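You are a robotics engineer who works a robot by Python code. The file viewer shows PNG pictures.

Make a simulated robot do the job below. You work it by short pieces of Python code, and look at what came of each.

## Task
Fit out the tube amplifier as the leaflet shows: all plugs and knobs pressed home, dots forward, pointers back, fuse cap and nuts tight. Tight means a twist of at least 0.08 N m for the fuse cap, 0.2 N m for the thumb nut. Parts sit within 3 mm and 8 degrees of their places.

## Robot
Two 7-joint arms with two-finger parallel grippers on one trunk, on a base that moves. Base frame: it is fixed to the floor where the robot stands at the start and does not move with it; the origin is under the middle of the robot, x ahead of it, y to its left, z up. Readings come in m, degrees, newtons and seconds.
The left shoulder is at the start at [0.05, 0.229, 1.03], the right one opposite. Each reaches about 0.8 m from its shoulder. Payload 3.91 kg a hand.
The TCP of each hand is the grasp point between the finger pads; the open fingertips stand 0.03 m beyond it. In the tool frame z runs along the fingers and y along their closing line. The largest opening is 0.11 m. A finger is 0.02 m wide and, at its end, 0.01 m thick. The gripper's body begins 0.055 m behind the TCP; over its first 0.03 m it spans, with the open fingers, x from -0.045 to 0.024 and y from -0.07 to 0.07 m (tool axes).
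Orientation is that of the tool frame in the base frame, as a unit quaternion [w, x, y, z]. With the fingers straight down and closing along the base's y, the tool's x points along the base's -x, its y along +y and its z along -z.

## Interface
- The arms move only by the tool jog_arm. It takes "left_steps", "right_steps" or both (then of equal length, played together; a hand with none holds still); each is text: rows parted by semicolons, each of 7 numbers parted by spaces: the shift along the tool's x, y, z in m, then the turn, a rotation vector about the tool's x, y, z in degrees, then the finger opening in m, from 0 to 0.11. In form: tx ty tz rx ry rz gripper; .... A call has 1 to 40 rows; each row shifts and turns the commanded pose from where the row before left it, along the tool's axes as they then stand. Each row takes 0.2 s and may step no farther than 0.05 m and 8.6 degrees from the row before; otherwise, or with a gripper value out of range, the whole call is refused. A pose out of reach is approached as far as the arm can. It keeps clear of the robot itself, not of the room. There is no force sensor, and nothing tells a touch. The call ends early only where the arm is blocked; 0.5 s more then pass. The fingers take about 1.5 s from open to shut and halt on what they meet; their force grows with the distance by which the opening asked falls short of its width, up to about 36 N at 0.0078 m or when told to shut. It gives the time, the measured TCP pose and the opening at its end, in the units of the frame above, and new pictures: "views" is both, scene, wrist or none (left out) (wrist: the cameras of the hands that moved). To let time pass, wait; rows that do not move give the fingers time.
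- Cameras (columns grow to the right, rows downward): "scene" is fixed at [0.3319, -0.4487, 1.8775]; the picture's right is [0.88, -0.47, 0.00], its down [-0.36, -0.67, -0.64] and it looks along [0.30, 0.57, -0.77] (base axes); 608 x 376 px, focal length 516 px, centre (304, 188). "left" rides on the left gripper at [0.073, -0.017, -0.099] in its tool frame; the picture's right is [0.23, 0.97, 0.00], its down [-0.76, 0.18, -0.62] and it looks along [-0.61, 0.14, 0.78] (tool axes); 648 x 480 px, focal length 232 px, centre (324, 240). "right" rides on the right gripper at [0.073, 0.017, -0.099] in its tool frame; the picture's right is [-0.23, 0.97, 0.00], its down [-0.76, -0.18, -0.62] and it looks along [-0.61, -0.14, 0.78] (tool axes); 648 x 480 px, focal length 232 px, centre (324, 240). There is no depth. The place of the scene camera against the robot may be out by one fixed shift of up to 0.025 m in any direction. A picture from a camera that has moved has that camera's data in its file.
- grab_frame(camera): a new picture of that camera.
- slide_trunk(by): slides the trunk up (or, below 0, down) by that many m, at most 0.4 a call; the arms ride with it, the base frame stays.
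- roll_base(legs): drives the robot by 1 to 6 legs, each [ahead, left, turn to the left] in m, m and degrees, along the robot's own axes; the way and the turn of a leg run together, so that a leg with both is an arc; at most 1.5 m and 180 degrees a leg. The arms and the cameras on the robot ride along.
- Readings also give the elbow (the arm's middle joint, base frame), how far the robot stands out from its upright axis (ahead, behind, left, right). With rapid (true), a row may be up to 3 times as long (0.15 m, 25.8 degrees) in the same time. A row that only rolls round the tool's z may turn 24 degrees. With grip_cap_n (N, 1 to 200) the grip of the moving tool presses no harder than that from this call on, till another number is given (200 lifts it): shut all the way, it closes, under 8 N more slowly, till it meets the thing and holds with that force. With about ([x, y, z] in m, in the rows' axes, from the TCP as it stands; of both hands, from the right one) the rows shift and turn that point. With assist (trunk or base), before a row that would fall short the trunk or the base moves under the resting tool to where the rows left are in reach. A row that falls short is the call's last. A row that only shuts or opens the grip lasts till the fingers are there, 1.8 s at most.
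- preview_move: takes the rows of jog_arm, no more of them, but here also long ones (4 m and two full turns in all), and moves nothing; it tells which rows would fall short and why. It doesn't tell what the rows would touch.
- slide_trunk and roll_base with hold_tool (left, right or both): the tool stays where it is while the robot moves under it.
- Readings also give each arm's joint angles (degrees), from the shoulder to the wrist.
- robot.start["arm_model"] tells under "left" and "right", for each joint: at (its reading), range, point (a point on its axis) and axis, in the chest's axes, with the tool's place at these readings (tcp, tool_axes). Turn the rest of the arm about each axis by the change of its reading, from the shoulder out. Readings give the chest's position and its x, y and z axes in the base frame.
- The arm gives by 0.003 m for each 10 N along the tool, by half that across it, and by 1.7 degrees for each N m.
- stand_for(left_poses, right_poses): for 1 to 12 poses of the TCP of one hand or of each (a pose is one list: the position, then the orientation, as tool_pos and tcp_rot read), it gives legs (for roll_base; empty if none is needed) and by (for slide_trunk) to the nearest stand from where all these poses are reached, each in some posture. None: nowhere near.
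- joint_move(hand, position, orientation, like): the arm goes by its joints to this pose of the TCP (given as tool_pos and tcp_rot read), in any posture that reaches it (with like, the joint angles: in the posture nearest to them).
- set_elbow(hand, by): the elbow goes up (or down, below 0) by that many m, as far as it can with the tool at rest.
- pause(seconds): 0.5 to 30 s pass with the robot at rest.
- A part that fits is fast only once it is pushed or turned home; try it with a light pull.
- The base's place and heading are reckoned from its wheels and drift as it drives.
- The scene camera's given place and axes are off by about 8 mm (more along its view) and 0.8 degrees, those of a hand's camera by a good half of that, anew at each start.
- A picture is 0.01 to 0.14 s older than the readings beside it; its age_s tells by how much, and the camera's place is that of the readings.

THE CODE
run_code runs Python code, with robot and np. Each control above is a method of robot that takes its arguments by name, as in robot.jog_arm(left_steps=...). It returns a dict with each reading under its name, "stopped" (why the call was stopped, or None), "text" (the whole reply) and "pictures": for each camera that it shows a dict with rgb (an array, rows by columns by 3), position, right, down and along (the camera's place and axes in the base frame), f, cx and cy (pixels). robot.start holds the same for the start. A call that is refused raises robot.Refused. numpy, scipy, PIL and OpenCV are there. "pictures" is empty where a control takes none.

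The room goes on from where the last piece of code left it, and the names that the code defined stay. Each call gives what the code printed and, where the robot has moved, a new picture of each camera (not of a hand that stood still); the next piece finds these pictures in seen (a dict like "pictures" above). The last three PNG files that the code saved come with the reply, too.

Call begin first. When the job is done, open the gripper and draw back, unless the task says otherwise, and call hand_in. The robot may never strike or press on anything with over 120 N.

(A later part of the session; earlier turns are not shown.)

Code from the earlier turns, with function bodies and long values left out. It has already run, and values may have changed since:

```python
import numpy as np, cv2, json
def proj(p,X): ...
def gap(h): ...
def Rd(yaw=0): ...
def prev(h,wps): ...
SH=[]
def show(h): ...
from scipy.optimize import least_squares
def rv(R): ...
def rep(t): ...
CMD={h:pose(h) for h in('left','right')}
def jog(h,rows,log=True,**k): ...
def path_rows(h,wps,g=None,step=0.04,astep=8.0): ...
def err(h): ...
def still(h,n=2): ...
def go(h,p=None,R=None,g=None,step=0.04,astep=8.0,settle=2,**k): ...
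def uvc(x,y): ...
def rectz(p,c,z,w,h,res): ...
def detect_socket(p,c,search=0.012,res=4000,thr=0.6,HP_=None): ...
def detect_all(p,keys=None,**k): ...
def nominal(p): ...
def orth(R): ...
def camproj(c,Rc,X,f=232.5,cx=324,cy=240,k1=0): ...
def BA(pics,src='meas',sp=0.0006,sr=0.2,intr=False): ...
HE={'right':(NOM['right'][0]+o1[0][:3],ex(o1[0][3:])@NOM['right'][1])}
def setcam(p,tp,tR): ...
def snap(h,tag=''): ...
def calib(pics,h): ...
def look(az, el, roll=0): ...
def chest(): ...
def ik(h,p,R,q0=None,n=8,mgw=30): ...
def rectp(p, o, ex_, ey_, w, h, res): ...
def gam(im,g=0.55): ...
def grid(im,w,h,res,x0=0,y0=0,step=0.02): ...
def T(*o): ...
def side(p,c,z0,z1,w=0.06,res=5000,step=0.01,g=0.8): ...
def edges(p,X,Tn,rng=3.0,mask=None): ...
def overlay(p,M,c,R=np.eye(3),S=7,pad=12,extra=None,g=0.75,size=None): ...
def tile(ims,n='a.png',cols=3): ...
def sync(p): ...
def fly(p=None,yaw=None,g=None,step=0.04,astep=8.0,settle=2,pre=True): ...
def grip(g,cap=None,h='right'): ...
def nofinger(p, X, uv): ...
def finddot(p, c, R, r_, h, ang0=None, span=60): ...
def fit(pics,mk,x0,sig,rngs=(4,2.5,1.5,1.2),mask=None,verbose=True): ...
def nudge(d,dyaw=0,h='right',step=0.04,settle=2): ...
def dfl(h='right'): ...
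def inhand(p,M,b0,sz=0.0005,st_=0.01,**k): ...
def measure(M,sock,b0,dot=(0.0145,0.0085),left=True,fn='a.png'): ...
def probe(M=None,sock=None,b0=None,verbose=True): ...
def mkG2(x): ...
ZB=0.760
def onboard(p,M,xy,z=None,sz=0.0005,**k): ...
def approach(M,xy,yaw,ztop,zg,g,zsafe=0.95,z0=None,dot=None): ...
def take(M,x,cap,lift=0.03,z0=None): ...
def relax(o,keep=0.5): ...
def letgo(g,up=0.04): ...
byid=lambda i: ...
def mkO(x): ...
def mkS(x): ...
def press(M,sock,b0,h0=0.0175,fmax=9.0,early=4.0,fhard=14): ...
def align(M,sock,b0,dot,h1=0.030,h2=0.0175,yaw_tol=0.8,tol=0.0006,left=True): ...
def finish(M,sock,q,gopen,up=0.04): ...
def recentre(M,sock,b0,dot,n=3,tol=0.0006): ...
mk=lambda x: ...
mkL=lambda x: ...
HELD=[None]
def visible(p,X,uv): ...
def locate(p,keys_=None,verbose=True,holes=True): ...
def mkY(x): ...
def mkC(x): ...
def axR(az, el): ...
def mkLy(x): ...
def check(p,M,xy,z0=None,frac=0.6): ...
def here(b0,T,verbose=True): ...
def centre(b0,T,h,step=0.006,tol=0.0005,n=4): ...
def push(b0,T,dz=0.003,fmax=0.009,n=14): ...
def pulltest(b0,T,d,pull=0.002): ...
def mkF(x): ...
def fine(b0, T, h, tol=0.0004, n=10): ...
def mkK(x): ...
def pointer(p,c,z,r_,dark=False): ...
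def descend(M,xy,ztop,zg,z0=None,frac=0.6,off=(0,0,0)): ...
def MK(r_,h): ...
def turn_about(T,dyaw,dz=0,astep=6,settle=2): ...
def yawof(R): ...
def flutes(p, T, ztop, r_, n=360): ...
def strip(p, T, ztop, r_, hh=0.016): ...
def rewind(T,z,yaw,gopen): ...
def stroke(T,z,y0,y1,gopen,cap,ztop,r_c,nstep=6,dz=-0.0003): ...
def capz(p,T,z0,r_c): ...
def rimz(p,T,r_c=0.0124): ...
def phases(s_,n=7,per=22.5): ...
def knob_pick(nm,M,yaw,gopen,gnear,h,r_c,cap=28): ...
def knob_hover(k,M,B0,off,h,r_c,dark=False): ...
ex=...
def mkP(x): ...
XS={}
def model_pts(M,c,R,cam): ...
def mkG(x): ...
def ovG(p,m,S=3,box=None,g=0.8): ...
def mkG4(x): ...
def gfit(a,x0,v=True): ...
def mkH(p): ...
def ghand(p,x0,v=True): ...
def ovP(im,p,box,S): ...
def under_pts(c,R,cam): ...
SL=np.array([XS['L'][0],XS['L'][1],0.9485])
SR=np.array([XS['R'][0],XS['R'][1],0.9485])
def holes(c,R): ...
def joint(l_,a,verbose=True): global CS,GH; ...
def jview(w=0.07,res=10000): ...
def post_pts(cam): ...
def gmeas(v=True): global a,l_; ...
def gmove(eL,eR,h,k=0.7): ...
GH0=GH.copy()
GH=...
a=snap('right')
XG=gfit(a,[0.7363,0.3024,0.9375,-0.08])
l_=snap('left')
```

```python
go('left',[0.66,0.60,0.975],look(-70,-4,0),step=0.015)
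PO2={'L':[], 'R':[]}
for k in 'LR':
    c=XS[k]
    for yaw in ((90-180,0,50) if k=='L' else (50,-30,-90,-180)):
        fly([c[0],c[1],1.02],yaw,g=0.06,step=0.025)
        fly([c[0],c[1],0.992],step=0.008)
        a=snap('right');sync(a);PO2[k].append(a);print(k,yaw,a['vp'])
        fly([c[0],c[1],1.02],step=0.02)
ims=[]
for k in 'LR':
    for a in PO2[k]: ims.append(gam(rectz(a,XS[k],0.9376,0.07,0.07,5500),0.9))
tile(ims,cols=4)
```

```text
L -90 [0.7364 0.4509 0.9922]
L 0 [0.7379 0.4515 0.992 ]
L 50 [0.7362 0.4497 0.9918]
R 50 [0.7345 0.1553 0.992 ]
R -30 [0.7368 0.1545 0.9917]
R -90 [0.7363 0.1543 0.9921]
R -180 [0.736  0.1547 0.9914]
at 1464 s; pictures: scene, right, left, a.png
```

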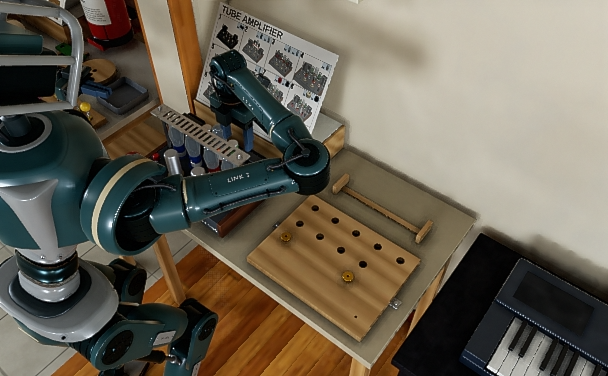

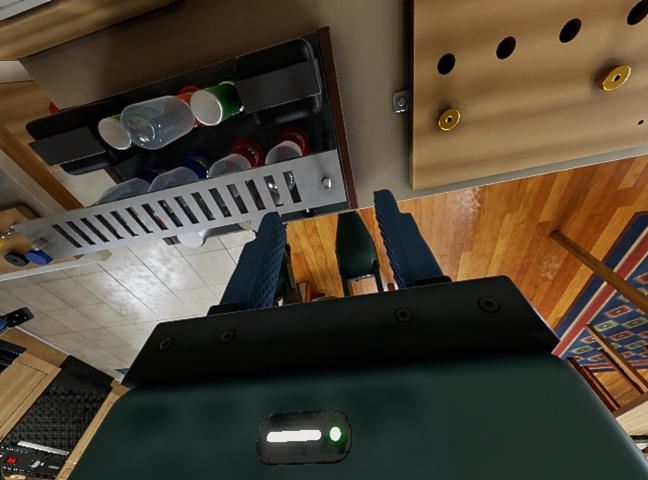

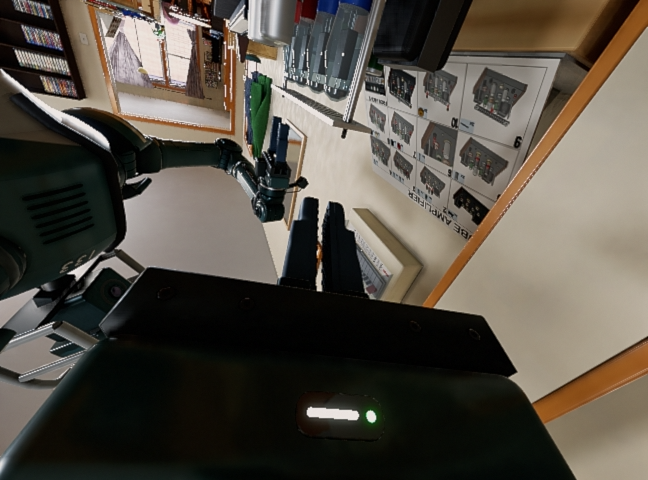

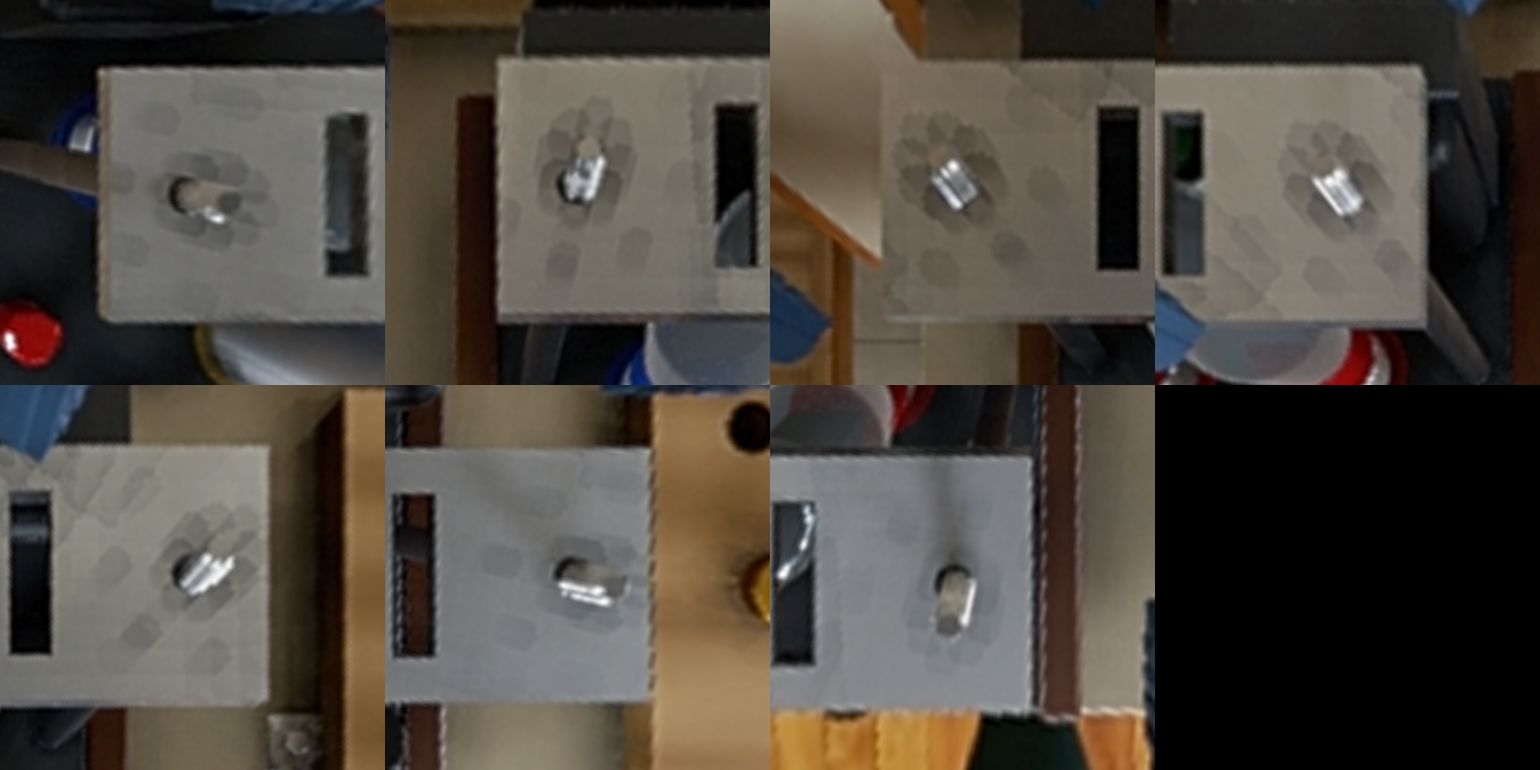

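```python
locate0=locate if 'locate0' not in globals() else locate0
XGs=np.mean([gfit(p,XG,False) for k in 'LR' for p in PO2[k]],0);print('mean',XGs*1000)
GREF=[np.array([XGs[0],XGs[1],XGs[2],-0.06])]
OCC={'sL':(SL[0],SL[1],0.004,0.937,0.951),'sR':(SR[0],SR[1],0.004,0.937,0.951)}
def locate(p,keys_=None,verbose=True,holes=True):
    h=p['hand'];p0,R0=(p['tp']+p['tp2'])/2,orth(p['tR']+p['tR2']);setcam(p,p0,R0)
    X,Tn,ID=model_pts(*mkG4(GREF[0]),p['position']);ok=np.isfinite(X).all(1)&(ID!=2);X,Tn,ID=X[ok],Tn[ok],ID[ok]
    v=visible(p,X+[0,0,0.0003],proj(p,X))&((X-p['position'])@p['along']>0.03);X,Tn,ID=X[v],Tn[v],ID[v]
    wk=np.where(np.linalg.norm(X[:,:2]-p0[:2],axis=1)<0.07,1.0,0.5)
    x=np.zeros(6)
    for rng in(2.5,1.5,1.0):
        uv,n,w=edges(p,X,Tn,rng);w=w*wk;cs=max(0.25,rng/4)
        def f(x):
            tR=ex(x[3:])@R0;c=p0+x[:3]+tR@HE[h][0];Rc=tR@HE[h][1]
            r_=((camproj(c,Rc,X)-uv)*n).sum(1);f.r=r_
            return np.r_[np.sign(r_)*cs*np.sqrt(np.log1p((r_/cs)**2))*w/0.4,x[:3]/0.0005,x[3:]/np.radians(0.06)]
        s=least_squares(f,x+1e-7,x_scale=1e-3);x=s.x;setcam(p,p0+x[:3],ex(x[3:])@R0)
    sd=np.sqrt(np.diag(np.linalg.inv(s.jac.T@s.jac)))[:3]*1000
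    if verbose: print('locate edges',int((w>0.2).sum()),'d',(x[:3]*1000).round(2),np.degrees(x[3:]).round(2),'sd',sd.round(2),'mad %.2f'%np.median(abs(f.r[w>0.2])))
    return True
ims=[]
for k in 'LR':
    for p in PO2[k]:
        locate(p);im=side(p,XS[k],0.928,0.958,0.02,16000,step=0.005,g=0.9);ims.append(im)
tile(ims,cols=4)
```

```text
mean [736.3826 303.2619 938.2332   3.3739]
locate edges 73 d [ 0.36 -0.54  0.2 ] [-0.01 -0.   -0.  ] sd [0.1  0.17 0.25] mad 0.12
locate edges 216 d [-0.72  0.3  -0.3 ] [-0.01  0.01 -0.07] sd [0.12 0.09 0.19] mad 0.12
locate edges 136 d [-0.45  0.21 -0.03] [ 0.01  0.01 -0.02] sd [0.1  0.09 0.17] mad 0.12
locate edges 53 d [ 0.57  0.3  -0.03] [ 0.01 -0.   -0.01] sd [0.17 0.14 0.29] mad 0.13
locate edges 114 d [-0.32  0.31 -0.24] [ 0.01  0.01 -0.01] sd [0.11 0.08 0.16] mad 0.12
locate edges 81 d [-0.22 -0.18  0.28] [-0.01  0.   -0.02] sd [0.09 0.09 0.2 ] mad 0.12
locate edges 205 d [ 0.73 -0.6  -0.28] [ 0.01 -0.01 -0.01] sd [0.13 0.09 0.2 ] mad 0.11
at 1464 s; pictures: a.png
```

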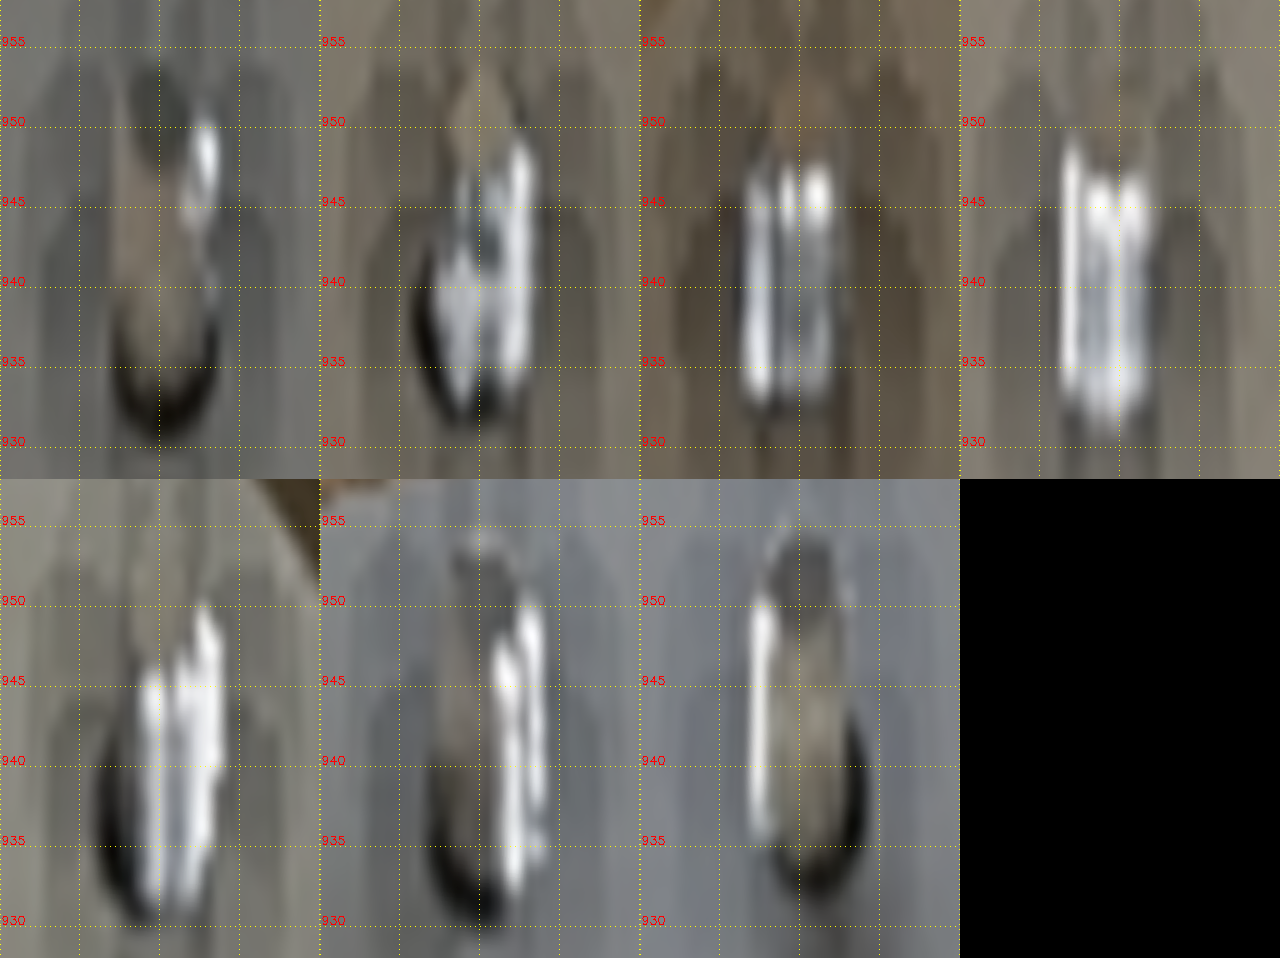

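```python
fly([0.72,0.03,1.02],-150,g=0.07,step=0.03)
NP=[]
for p,yaw in(([0.7127,-0.0113,0.85],-150),([0.7127,-0.0113,0.83],-80),([0.7127,-0.06,0.815],-80),([0.7145,-0.2047,0.83],-80),([0.7145,-0.2047,0.83],-170),([0.7145,-0.15,0.815],-260)):
    fly(p,yaw,step=0.012);a=snap('right');sync(a);NP.append(a)
N0={'L':np.array([0.7127,-0.0113]),'R':np.array([0.7145,-0.2047])}
ims=[]
for k,ids in(('L',(0,1,5)),('R',(3,4,2))):
    for i in ids: ims.append(overlay(NP[i],MK(0.0125,0.015),np.array([*N0[k],ZB]),size=500,pad=8,g=0.8))
tile(ims)
```

```text
at 1483 s; pictures: scene, right, a.png
```

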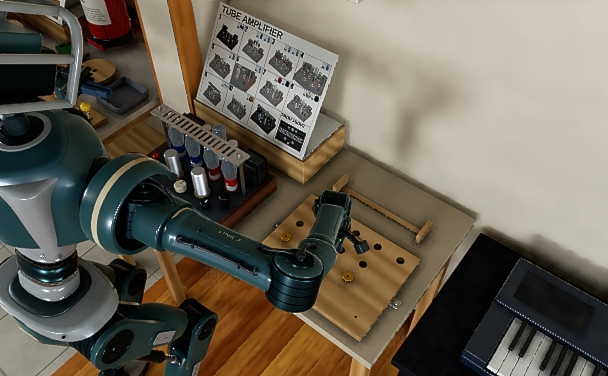

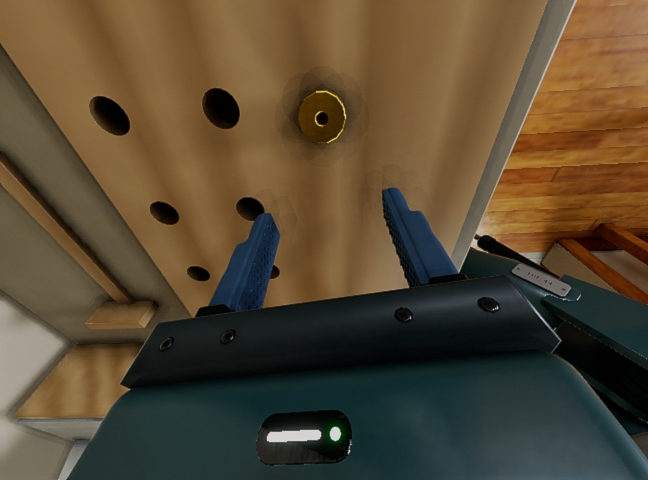

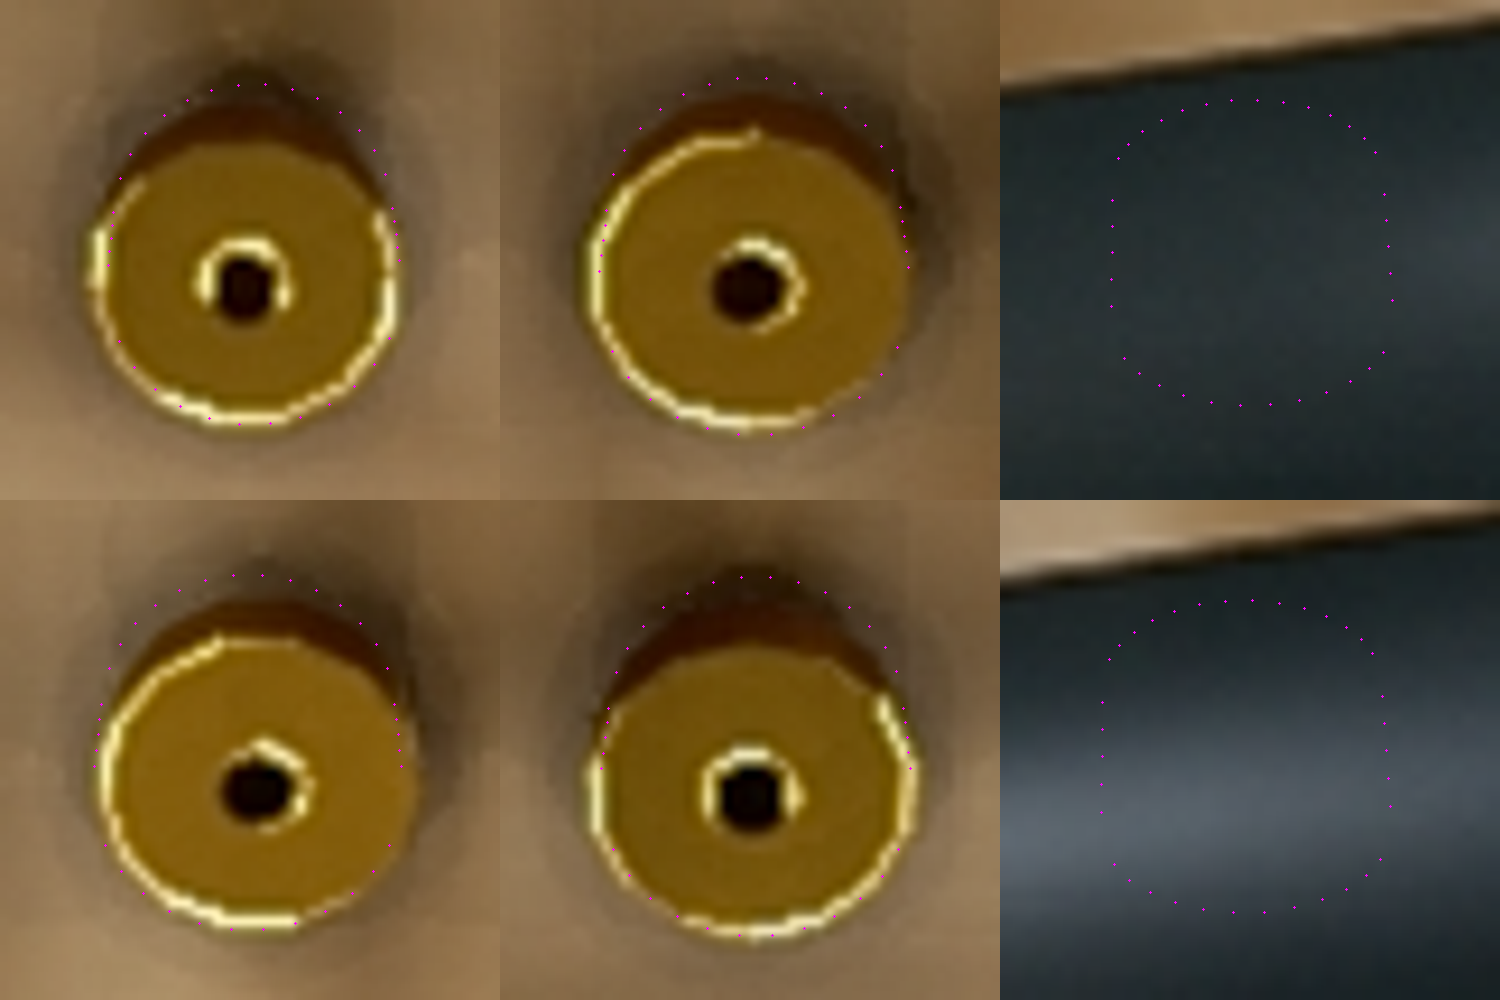

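```python
def mkN(x): # origin at the top face centre
    return dict(sil=[(-x[4]+0.002,x[3],-0.002,x[3],3)],circ=[(0.0,x[3]-0.0002,70,14,180),(-x[4],x[3]-0.0002,60,10),(0.0,x[3]-0.0005,50,8)]),np.array(x[:3]),np.eye(3)
XN={};ims=[]
for k,ids in(('L',(0,1,2)),('R',(3,4,5))):
    pp=[NP[i] for i in ids];XN[k]=x=fit(pp,mkN,[*N0[k],0.775,0.0127,0.010],[.002,.002,.002,.0005,.002],mask=nofinger,rngs=(2.5,1.5,1.2));print(x*1000)
    ims+=[overlay(p,*mkN(x),size=400,pad=8,g=0.8) for p in pp]
tile(ims)
cand=[(np.degrees(np.arctan2(p['position'][2]-0.768,np.linalg.norm(p['position'][:2]-N0['R']))),np.linalg.norm(p['position'][:2]-N0['R']),i) for i,p in enumerate(SH) if p.get('hand')=='right' and (np.array([*N0['R'],0.768])-p['position'])@p['along']>0.02 and 5<proj(p,np.array([[*N0['R'],0.768]]))[0][0]<640 and 5<proj(p,np.array([[*N0['R'],0.768]]))[0][1]<400 and 'vp' in p and nofinger(p,np.array([[*N0['R'],0.768]]),None)[0]]
cand=[c for c in cand if c[1]<0.33];cand.sort();print(cand[:6])
tile([side(SH[c[2]],N0['R'],0.745,0.79,0.045,9000,step=0.005) for c in cand[:6:2]],'b.png')
```

```text
fit [ 0.7122 -0.0116  0.7723  0.0127  0.0095] sd [0.0001 0.0002 0.0005 0.0001 0.0008] n 101 / 114 mad 0.41
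[712.1815 -11.6062 772.2783  12.683    9.5117]
fit [ 0.7149 -0.2042  0.7733  0.0128  0.0073] sd [0.0001 0.0001 0.0003 0.0001 0.0007] n 105 / 114 mad 0.41
[ 714.9173 -204.2491  773.2854   12.7779    7.2864]
[(np.float64(19.469823899105617), np.float64(0.19502255098387342), 338), (np.float64(19.976777439048877), np.float64(0.2277024149081207), 81), (np.float64(20.480397627281537), np.float64(0.19433006290834218), 337), (np.float64(20.703525320441404), np.float64(0.25303714496018287), 82), (np.float64(22.534866685038832), np.float64(0.300378172228102), 889), (np.float64(22.542346659074354), np.float64(0.30026861669016564), 888)]
at 1483 s; pictures: a.png, b.png
```

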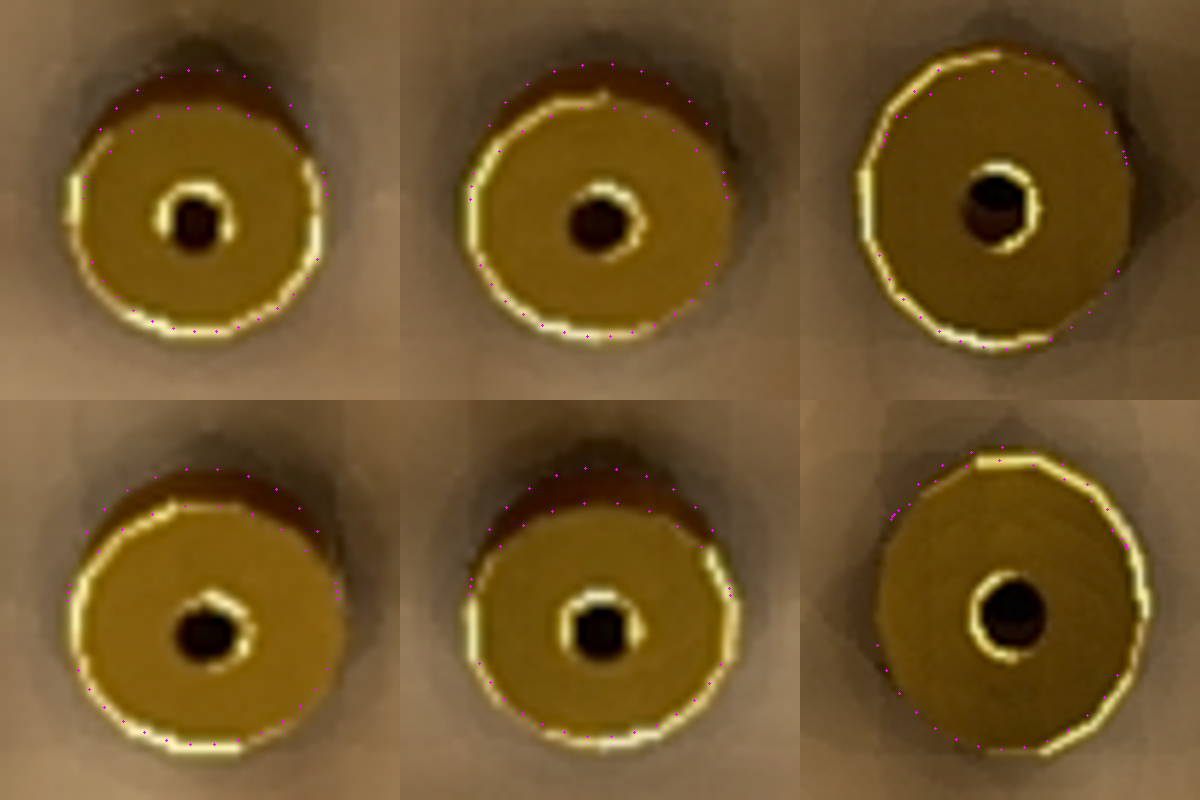

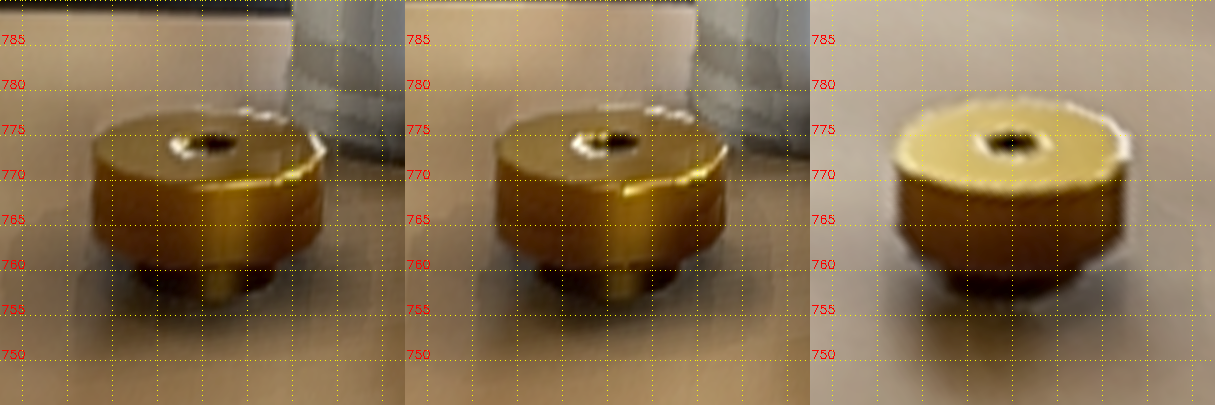

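```python
MN=dict(sil=[(0.007,0.0125,0.012,0.0125,3)],circ=[(0.014,0.0126,70,14,180),(0.005,0.0123,60,10),(0.014,0.0122,50,8),(0.014,0.003,60,6,180)])
fly([0.7145,-0.15,0.86],step=0.012);fly([0.7122,-0.0116,0.86],-100,g=0.046,step=0.02)
a,b,x=descend(MN,XN['L'][:2],0.774,0.794)
print('pre',b['vR'].T@(x-b['vp'])*1000)
grip(0.033)
d,xh,m,b0=take(MN,x,25,lift=0.03)
tile([overlay(b,MN,x,size=600,pad=12),overlay(d,*m,size=600,pad=12)])
```

```text
fit [ 0.7124 -0.0092  0.7599] sd [0.0002 0.0003 0.0005] n 41 / 44 mad 0.34
fit [ 0.7121 -0.0097  0.7599] sd [0.0002 0.0003 0.0005] n 40 / 44 mad 0.48
fit [ 0.7119 -0.0095  0.7601] sd [0.0002 0.0003 0.0005] n 43 / 44 mad 0.35
offset [-1.19  0.14 -0.3 ]
fit [ 0.7121 -0.0098  0.76  ] sd [0.0002 0.0003 0.0004] n 43 / 44 mad 0.24
offset [0.2  0.27 0.27]
pre [ 0.6167  0.156  33.6853]
gap 0.0249 (array([-0.3, -0.4,  0.6]), array([-0.05, -0.02, -0.05]))
fit [ 0.7117 -0.0097  0.76  ] sd [0.0002 0.0003 0.0005] n 34 / 44 mad 0.33
inhand [ 0.6654 -0.2848 33.7346]
(array([ 0.7, -0.6, -0.8]), array([-0.05, -0.02, -0.05]))
(array([ 1.1, -0.1,  0.2]), array([-0.05, -0.02,  0.11])) 0.0249
fit [ 0.     -0.      0.0339  0.0001  0.0039] sd [0.0003 0.0002 0.0005 0.0098 0.0096] n 34 / 44 mad 0.49
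at 1498 s; pictures: scene, right, a.png
```

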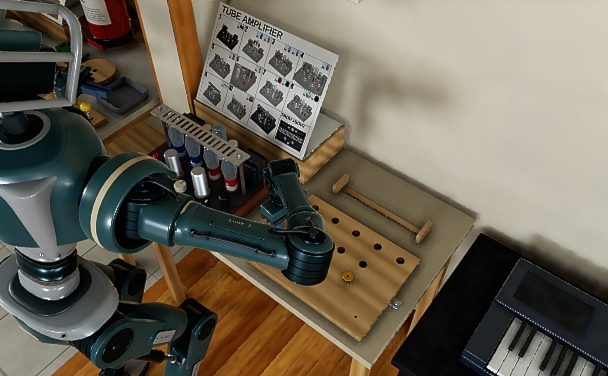

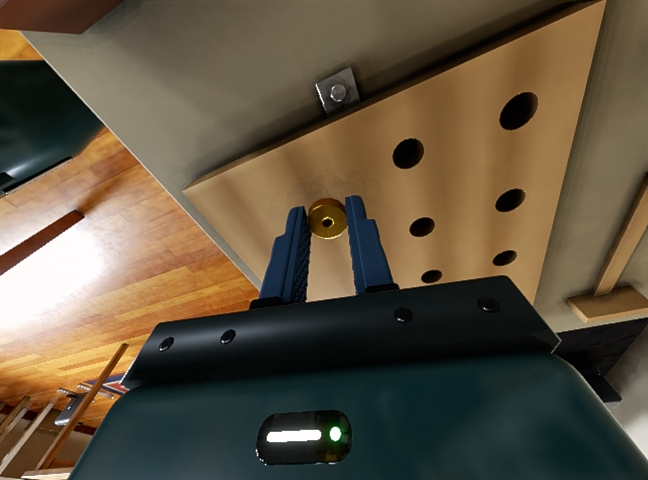

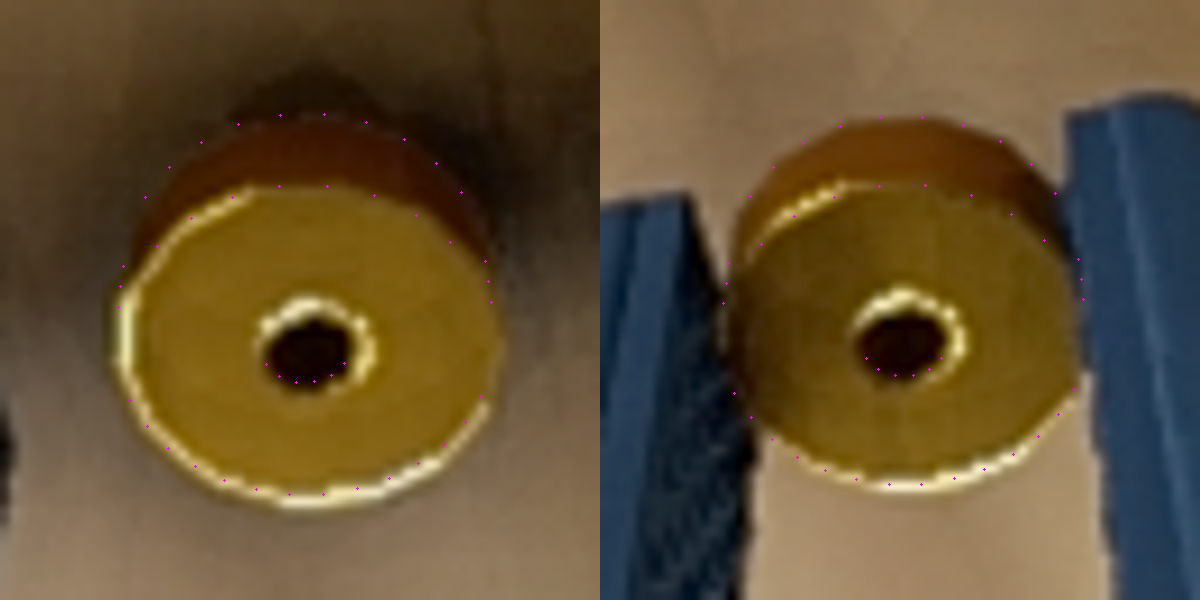

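```python
B0=np.array([0.0003,-0.0001,0.0338]);HELD[0]=(0.013,0.019,0.034);TN=np.array([SL[0],SL[1],0.938])
fly([0.7122,-0.01,0.93],step=0.02);fly([0.7122,0.02,1.03],step=0.02);fly([0.7365,0.4505,1.03],-60,step=0.025)
go('left',[0.70,0.55,0.985],look(-76,-5,0),step=0.012)
ims=[];NV=[]
for yaw in(-60,-160,20):
    fly([TN[0],TN[1],0.998],yaw,step=0.008)
    r_,e,d_=here(B0,TN);sync(r_);l_=snap('left');NV.append((r_,l_));ims.append(side(l_,TN,0.935,0.985,0.05,10000,step=0.005,g=0.9))
tile(ims)
```

```text
e [-0.59 -0.23 27.62] give [-0.5 -0.7  1.4] rot [ 0.42 -0.22 -0.13] tilt [0.22 0.42] gap 0.0249
e [ 0.91  0.56 27.95] give [0.8 0.4 1.7] rot [-0.04  0.23  0.17] tilt [-0.23 -0.04] gap 0.0249
e [ 0.39 -0.32 25.18] give [ 0.5 -0.  -1. ] rot [-0.18 -0.31 -0.04] tilt [ 0.31 -0.18] gap 0.0249
at 1518 s; pictures: scene, right, left, a.png
```

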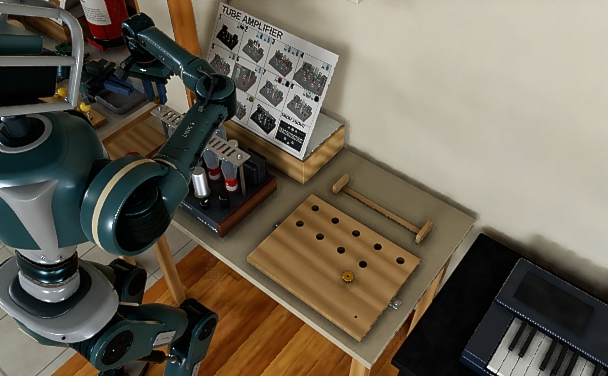

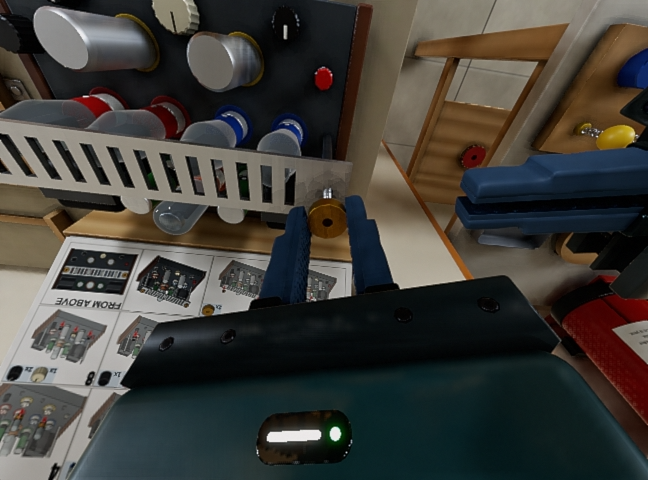

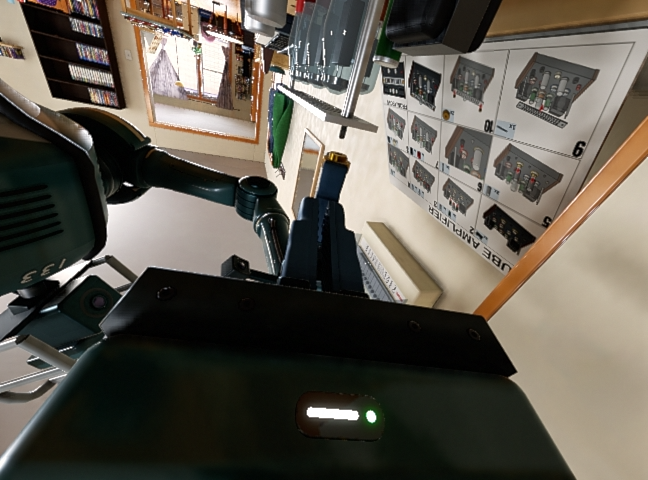

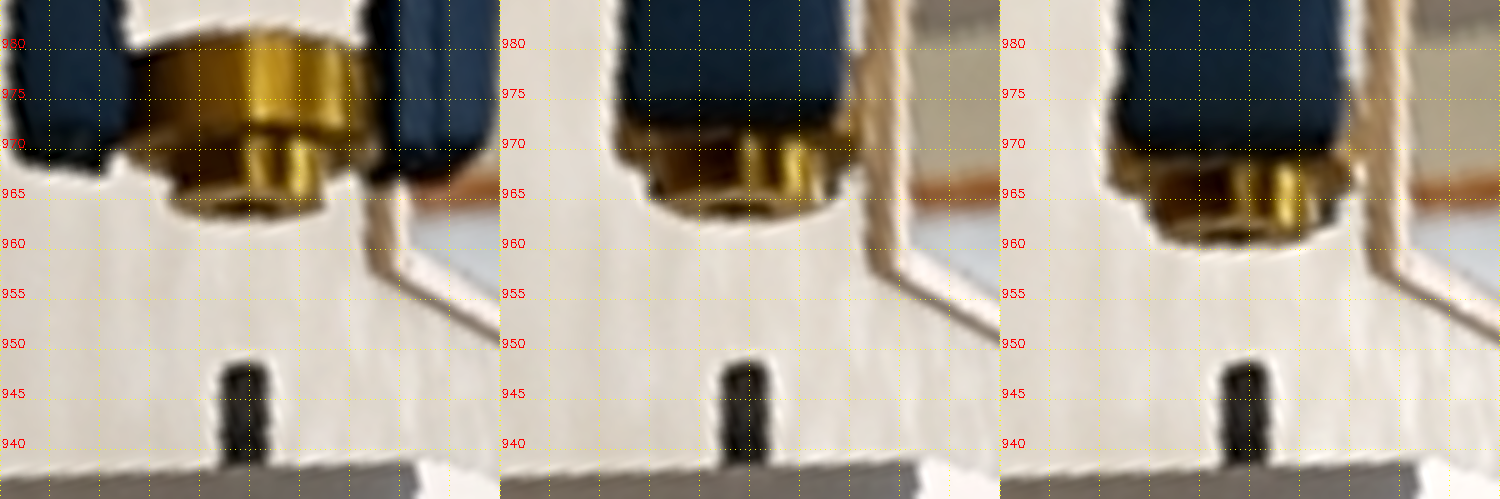

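```python
B0=np.array([-0.00045,-0.0001,0.0338]);TN=np.array([SL[0]-0.0002,SL[1]-0.0001,0.938])
fly(None,55);centre(B0,TN,0.018,tol=0.001,step=0.004)
nudge([0,0,-0.004],step=0.003)
r_,e,d_=fine(B0,TN,0.014,tol=0.0004,n=8)
l_=snap('left');ims=[side(l_,TN,0.93,0.98,0.05,10000,step=0.005,g=0.9)]
r_,e,d_=push(B0,TN,dz=0.0015,fmax=0.0017+max(0,d_[2]),n=9)
l_=snap('left');ims+=[side(l_,TN,0.93,0.98,0.05,10000,step=0.005,g=0.9),overlay(r_,MN,r_['vp']+r_['vR']@B0,size=500,pad=14)]
tile(ims)
```

```text
e [-0.28 -0.22 18.24] give [-0.3 -0.3  0.2] rot [ 0.14 -0.1   0.02] tilt [0.1  0.14] gap 0.0249
e [-0.3  -0.13 13.29] give [-0.   0.1 -1. ] rot [-0.   -0.03  0.03] tilt [0.13 0.14] gap 0.0249
e [-0.2  -0.17 11.84] give [ 0.1  0.1 -0.9] rot [-0.04  0.02  0.04] tilt [0.09 0.11] gap 0.0249
e [-0.27 -0.16 10.84] give [ 0.   0.1 -0.4] rot [-0.02  0.    0.01] tilt [0.1  0.12] gap 0.0249
e [0.71 0.39 9.53] give [ 1.   0.6 -0.2] rot [ 0.01 -0.04 -0.  ] tilt [0.15 0.15] gap 0.0249
e [0.53 0.48 8.25] give [0.8 0.7 0. ] rot [-0.03  0.03  0.03] tilt [0.07 0.11] gap 0.0249
e [-0.34 -0.21  7.13] give [-0.1 -0.   0.4] rot [ 0.03 -0.03  0.06] tilt [0.14 0.17] gap 0.0249
e [0.48 0.26 5.44] give [0.8 0.5 0.2] rot [-0.05  0.03  0.06] tilt [0.07 0.09] gap 0.0249
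e [ 0.34 -0.01  4.19] give [0.7 0.3 0.4] rot [-0.12  0.07  0.  ] tilt [0.03 0.02] gap 0.0249
e [0.33 0.   4.15] give [0.6 0.3 1.9] rot [-0.12  0.05 -0.01] tilt [0.06 0.02] gap 0.0249
at 1527 s; pictures: scene, right, a.png
```

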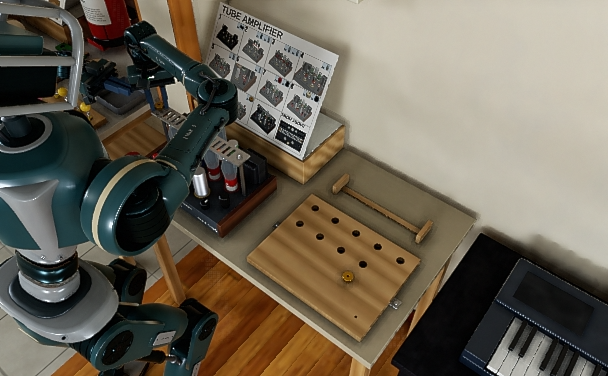

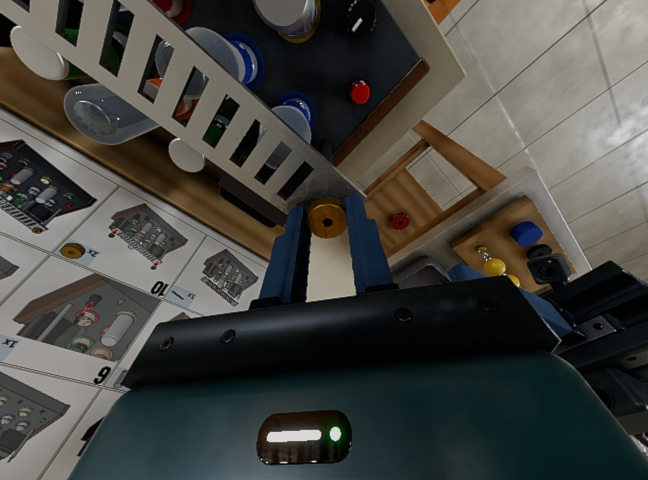

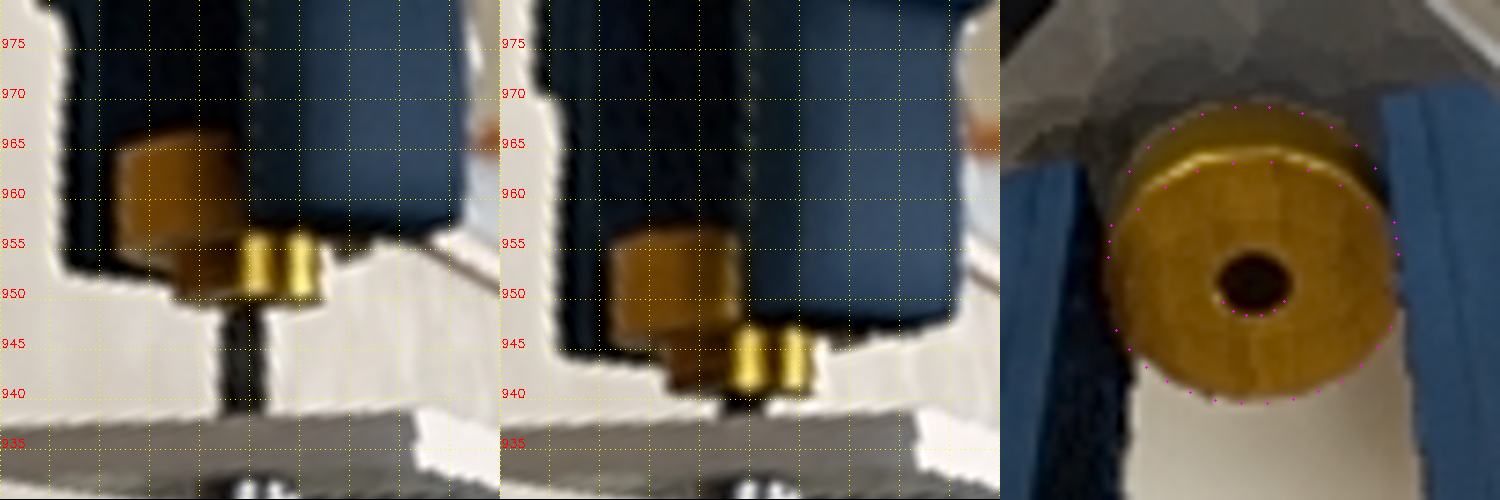

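```python
TC=TN+[0.0002,0,0]
p,R=CMD['right'];CMD['right']=(np.array([r_['vp'][0],r_['vp'][1],p[2]]),R)
print(prev('right',[(p,Rd(y)) for y in(-20,-100,-180,-245)]))
ims=[]
for i in range(6):
    turn_about(TC,-50,-0.0002,astep=5)
    r_,e,d_=here(B0,TN);lag=rv(r_['vR']@CMD['right'][1].T)[2]
    if i in(1,3,5): l_=snap('left');ims+=[side(l_,TN,0.93,0.98,0.05,10000,step=0.005,g=0.9)]
    if abs(lag)>1.0 or np.linalg.norm(d_)>0.004: print('blocked?');break
show('right');tile(ims)
```

```text
every row is in reach
e [ 0.35 -0.07  4.26] give [-0.1 -0.   2.2] rot [ 0.03 -0.16 -0.37] tilt [0.34 0.04] gap 0.0249
e [-0.18 -0.15  4.27] give [-0.5  0.   2.4] rot [-0.03 -0.17 -0.07] tilt [ 0.3  -0.16] gap 0.0249
e [-0.1  -0.28  3.69] give [-0.2 -0.1  2. ] rot [ 0.02  0.02 -0.  ] tilt [-0.03 -0.16] gap 0.0249
e [-0.07  0.12  3.67] give [-0.3  0.2  2.2] rot [-0.07 -0.28 -0.34] tilt [ 0.13 -0.17] gap 0.0249
e [0.01 0.34 3.52] give [-0.1  0.2  2.3] rot [-0.01 -0.1  -0.41] tilt [-0.07  0.04] gap 0.0247
e [0.12 0.41 3.21] give [-0.2  0.3  2.2] rot [-0.09 -0.2  -0.32] tilt [0.12 0.08] gap 0.0247
right [0.7359 0.4502 0.9756] z [ 0.0014  0.0014 -1.    ] x [ 0.4194 -0.9078 -0.0007] gap 0.0247 J [88.9, -6.5, -83.2, 71.3, -93.3, 96.0, 150.7]
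at 1542 s; pictures: scene, right, a.png
```

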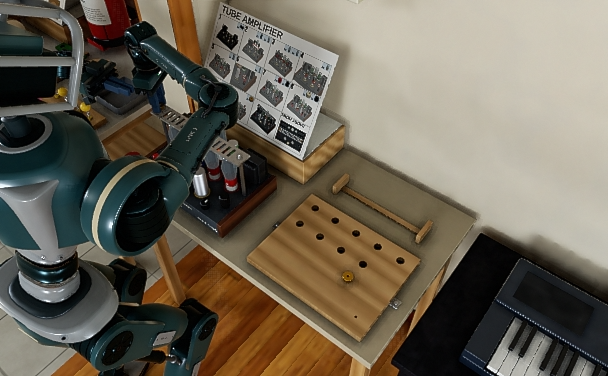

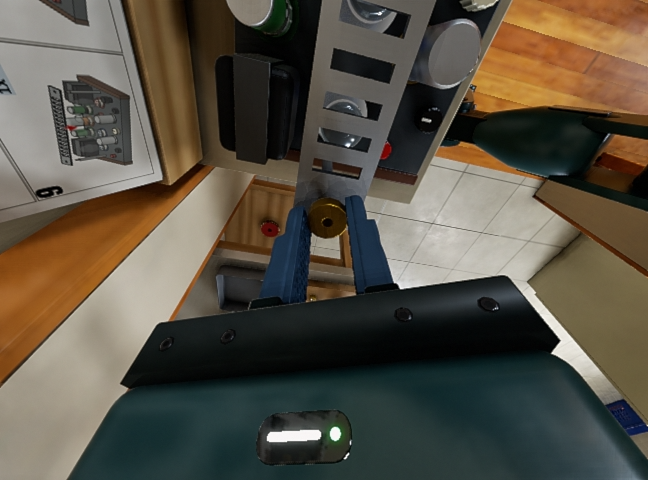

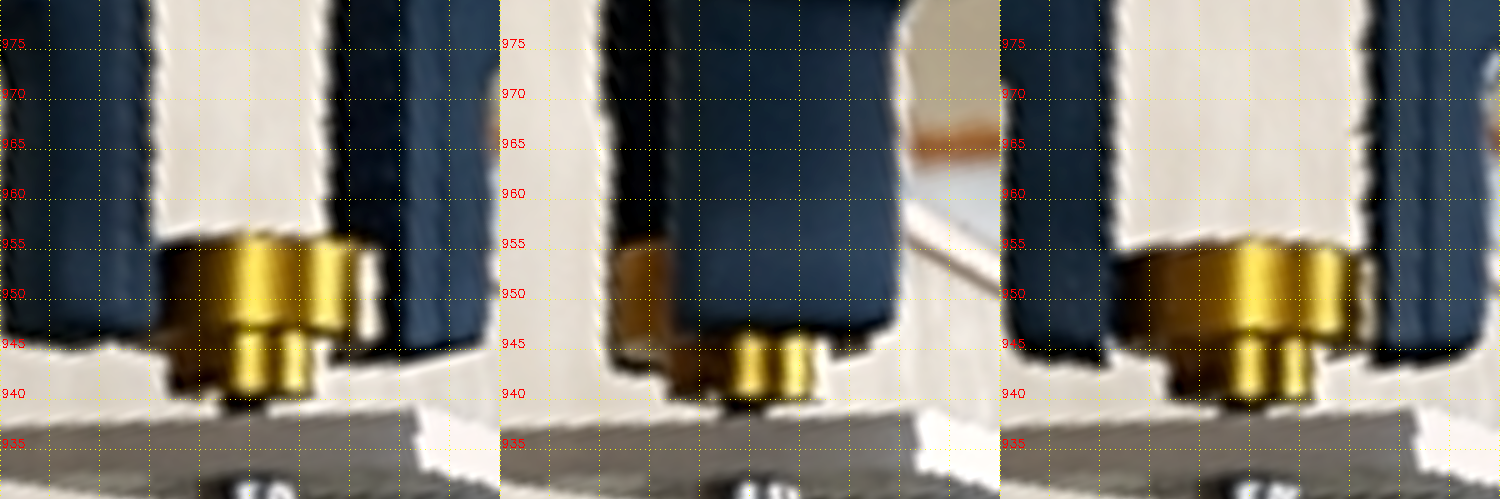

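```python
nudge([0,0,d_[2]+0.002],step=0.003);r1,e1,d1=here(B0,TN)
nudge([0,0,-0.002],step=0.003);r2,e2,d2=here(B0,TN)
```

```text
e [0.16 0.41 3.22] give [-0.1  0.3 -2. ] rot [-0.14 -0.13 -0.3 ] tilt [0.06 0.02] gap 0.0247
e [0.12 0.42 3.15] give [-0.2  0.3 -0.1] rot [-0.14 -0.12 -0.24] tilt [0.05 0.02] gap 0.0247
at 1543 s; pictures: scene
```

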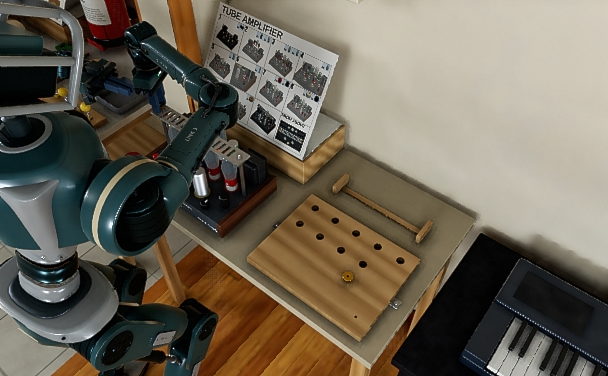

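```python
HELD[0]=(0.013,0.019,0.034)
def nstroke(T,z,y0,y1,cap,nstep=10,dz=-0.001,gopen=0.036,view=True):
    r_,e=rewind(T,z,y0,gopen)
    x=fit([r_],lambda x:(MN,np.array([T[0]+x[0],T[1]+x[1],x[2]]),np.eye(3)),[0,0,0.940],[.0001,.0001,.003],mask=nofinger,verbose=False,rngs=(3,2,1.2));print('nut h before %.1f'%((x[2]-0.938)*1000))
    grip(0.0,cap);Tz=np.array([T[0],T[1],z]);log=[];ims=[]
    r_,e,d=here(np.zeros(3),Tz,False);sync(r_)
    for i in range(nstep+1):
        if i: turn_about(T,(y1-y0)/nstep,dz/nstep,astep=5)
        r_,e,d=here(np.zeros(3),Tz,False);lag=rv(r_['vR']@CMD['right'][1].T)[2]
        log.append((round(float(lag),2),round(gap('right')*1000,1),round(float(r_['vp'][2])*1000,1),round(float(np.linalg.norm(e[:2]))*1000,1)))
        ims.append(nutview(r_,T))
        if abs(lag)>1.6 or np.linalg.norm(d)>0.004: print('BLOCKED',d,lag);break
    print('lag',[l[0] for l in log],'\ngap',[l[1] for l in log],'\nz',[l[2] for l in log],'off',[l[3] for l in log])
    return ims
def nutview(p,T,z=0.953):
    return gam(rectz(p,T,z,0.032,0.032,7000),0.8)
TC=TN+[0.0001,0.0001,0]
ims=nstroke(TC,0.9745,55,-245,20)
l_=snap('left');tile(ims,cols=6);tile([side(l_,TN,0.93,0.98,0.05,10000,step=0.005,g=0.9)],'b.png')
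```

```text
nut h before 2.8
lag [-0.0, 0.05, 0.19, 0.16, 0.1, -0.02, -0.04, 0.22, -0.06, 0.01, -0.24] 
gap [25.0, 25.0, 25.0, 25.0, 25.0, 25.0, 25.0, 25.0, 25.0, 25.0, 25.0] 
z [974.0, 974.2, 974.0, 973.8, 974.3, 974.2, 974.3, 974.5, 974.6, 974.4, 974.6] off [0.4, 0.5, 0.6, 0.9, 0.5, 0.5, 0.4, 0.0, 0.3, 0.2, 0.4]
at 1575 s; pictures: scene, a.png, b.png
```

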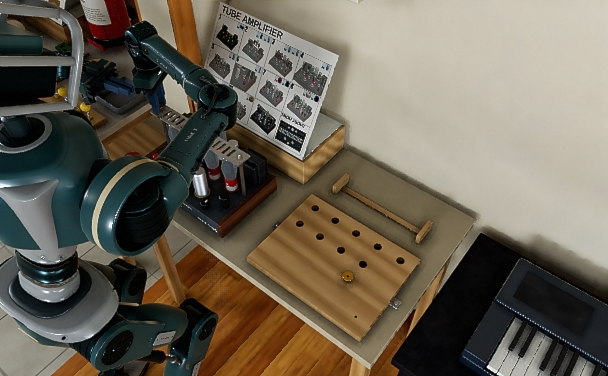

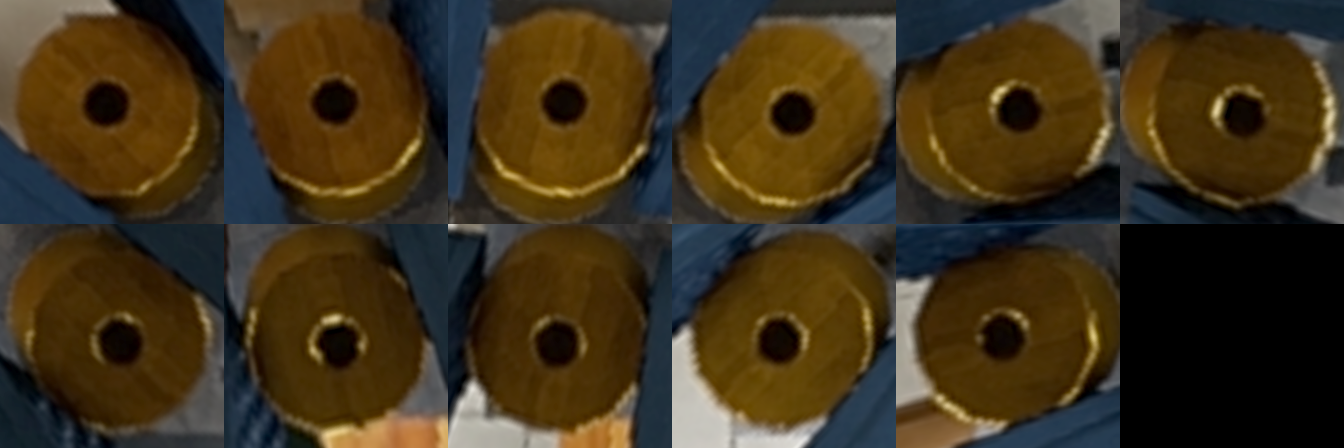

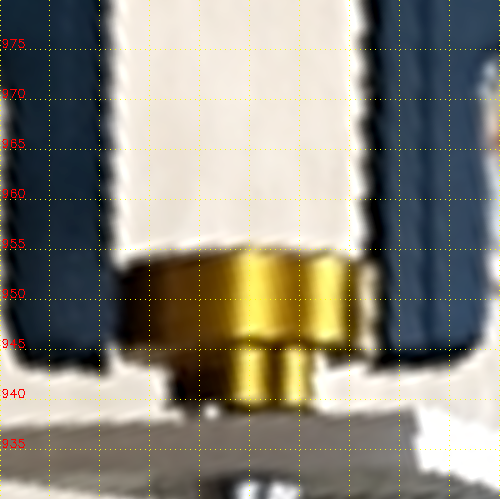

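```python
LI=[]
for s_ in range(2):
    ims=nstroke(TC,0.9745,55,-245,20)
    l_=snap('left');LI.append(side(l_,TN,0.93,0.98,0.05,10000,step=0.005,g=0.9))
tile(ims,cols=6);tile(LI,'b.png')
```

```text
nut h before 2.3
lag [0.0, -0.31, -0.28, -0.17, -0.47, -0.05, -0.32, -0.11, -0.23, -0.05, -0.43] 
gap [25.1, 25.1, 25.1, 25.1, 25.1, 25.1, 25.1, 25.1, 25.1, 25.1, 25.1] 
z [974.7, 974.6, 974.2, 974.1, 974.4, 974.0, 974.0, 974.4, 974.4, 974.0, 974.0] off [0.5, 0.3, 0.2, 1.2, 0.3, 0.1, 0.2, 0.6, 0.4, 0.3, 0.3]
nut h before 1.4
lag [0.0, 0.06, 0.29, 0.29, 0.03, 0.43, 0.49, 0.22, 0.23, 0.31, 0.15] 
gap [24.6, 24.6, 24.6, 24.6, 24.6, 24.6, 24.6, 24.6, 24.6, 24.6, 24.6] 
z [974.1, 973.8, 973.8, 973.8, 973.7, 973.7, 973.9, 974.0, 973.8, 973.8, 973.7] off [0.1, 0.1, 0.3, 0.9, 0.4, 0.3, 0.3, 0.3, 0.2, 0.1, 0.2]
at 1640 s; pictures: scene, a.png, b.png
```

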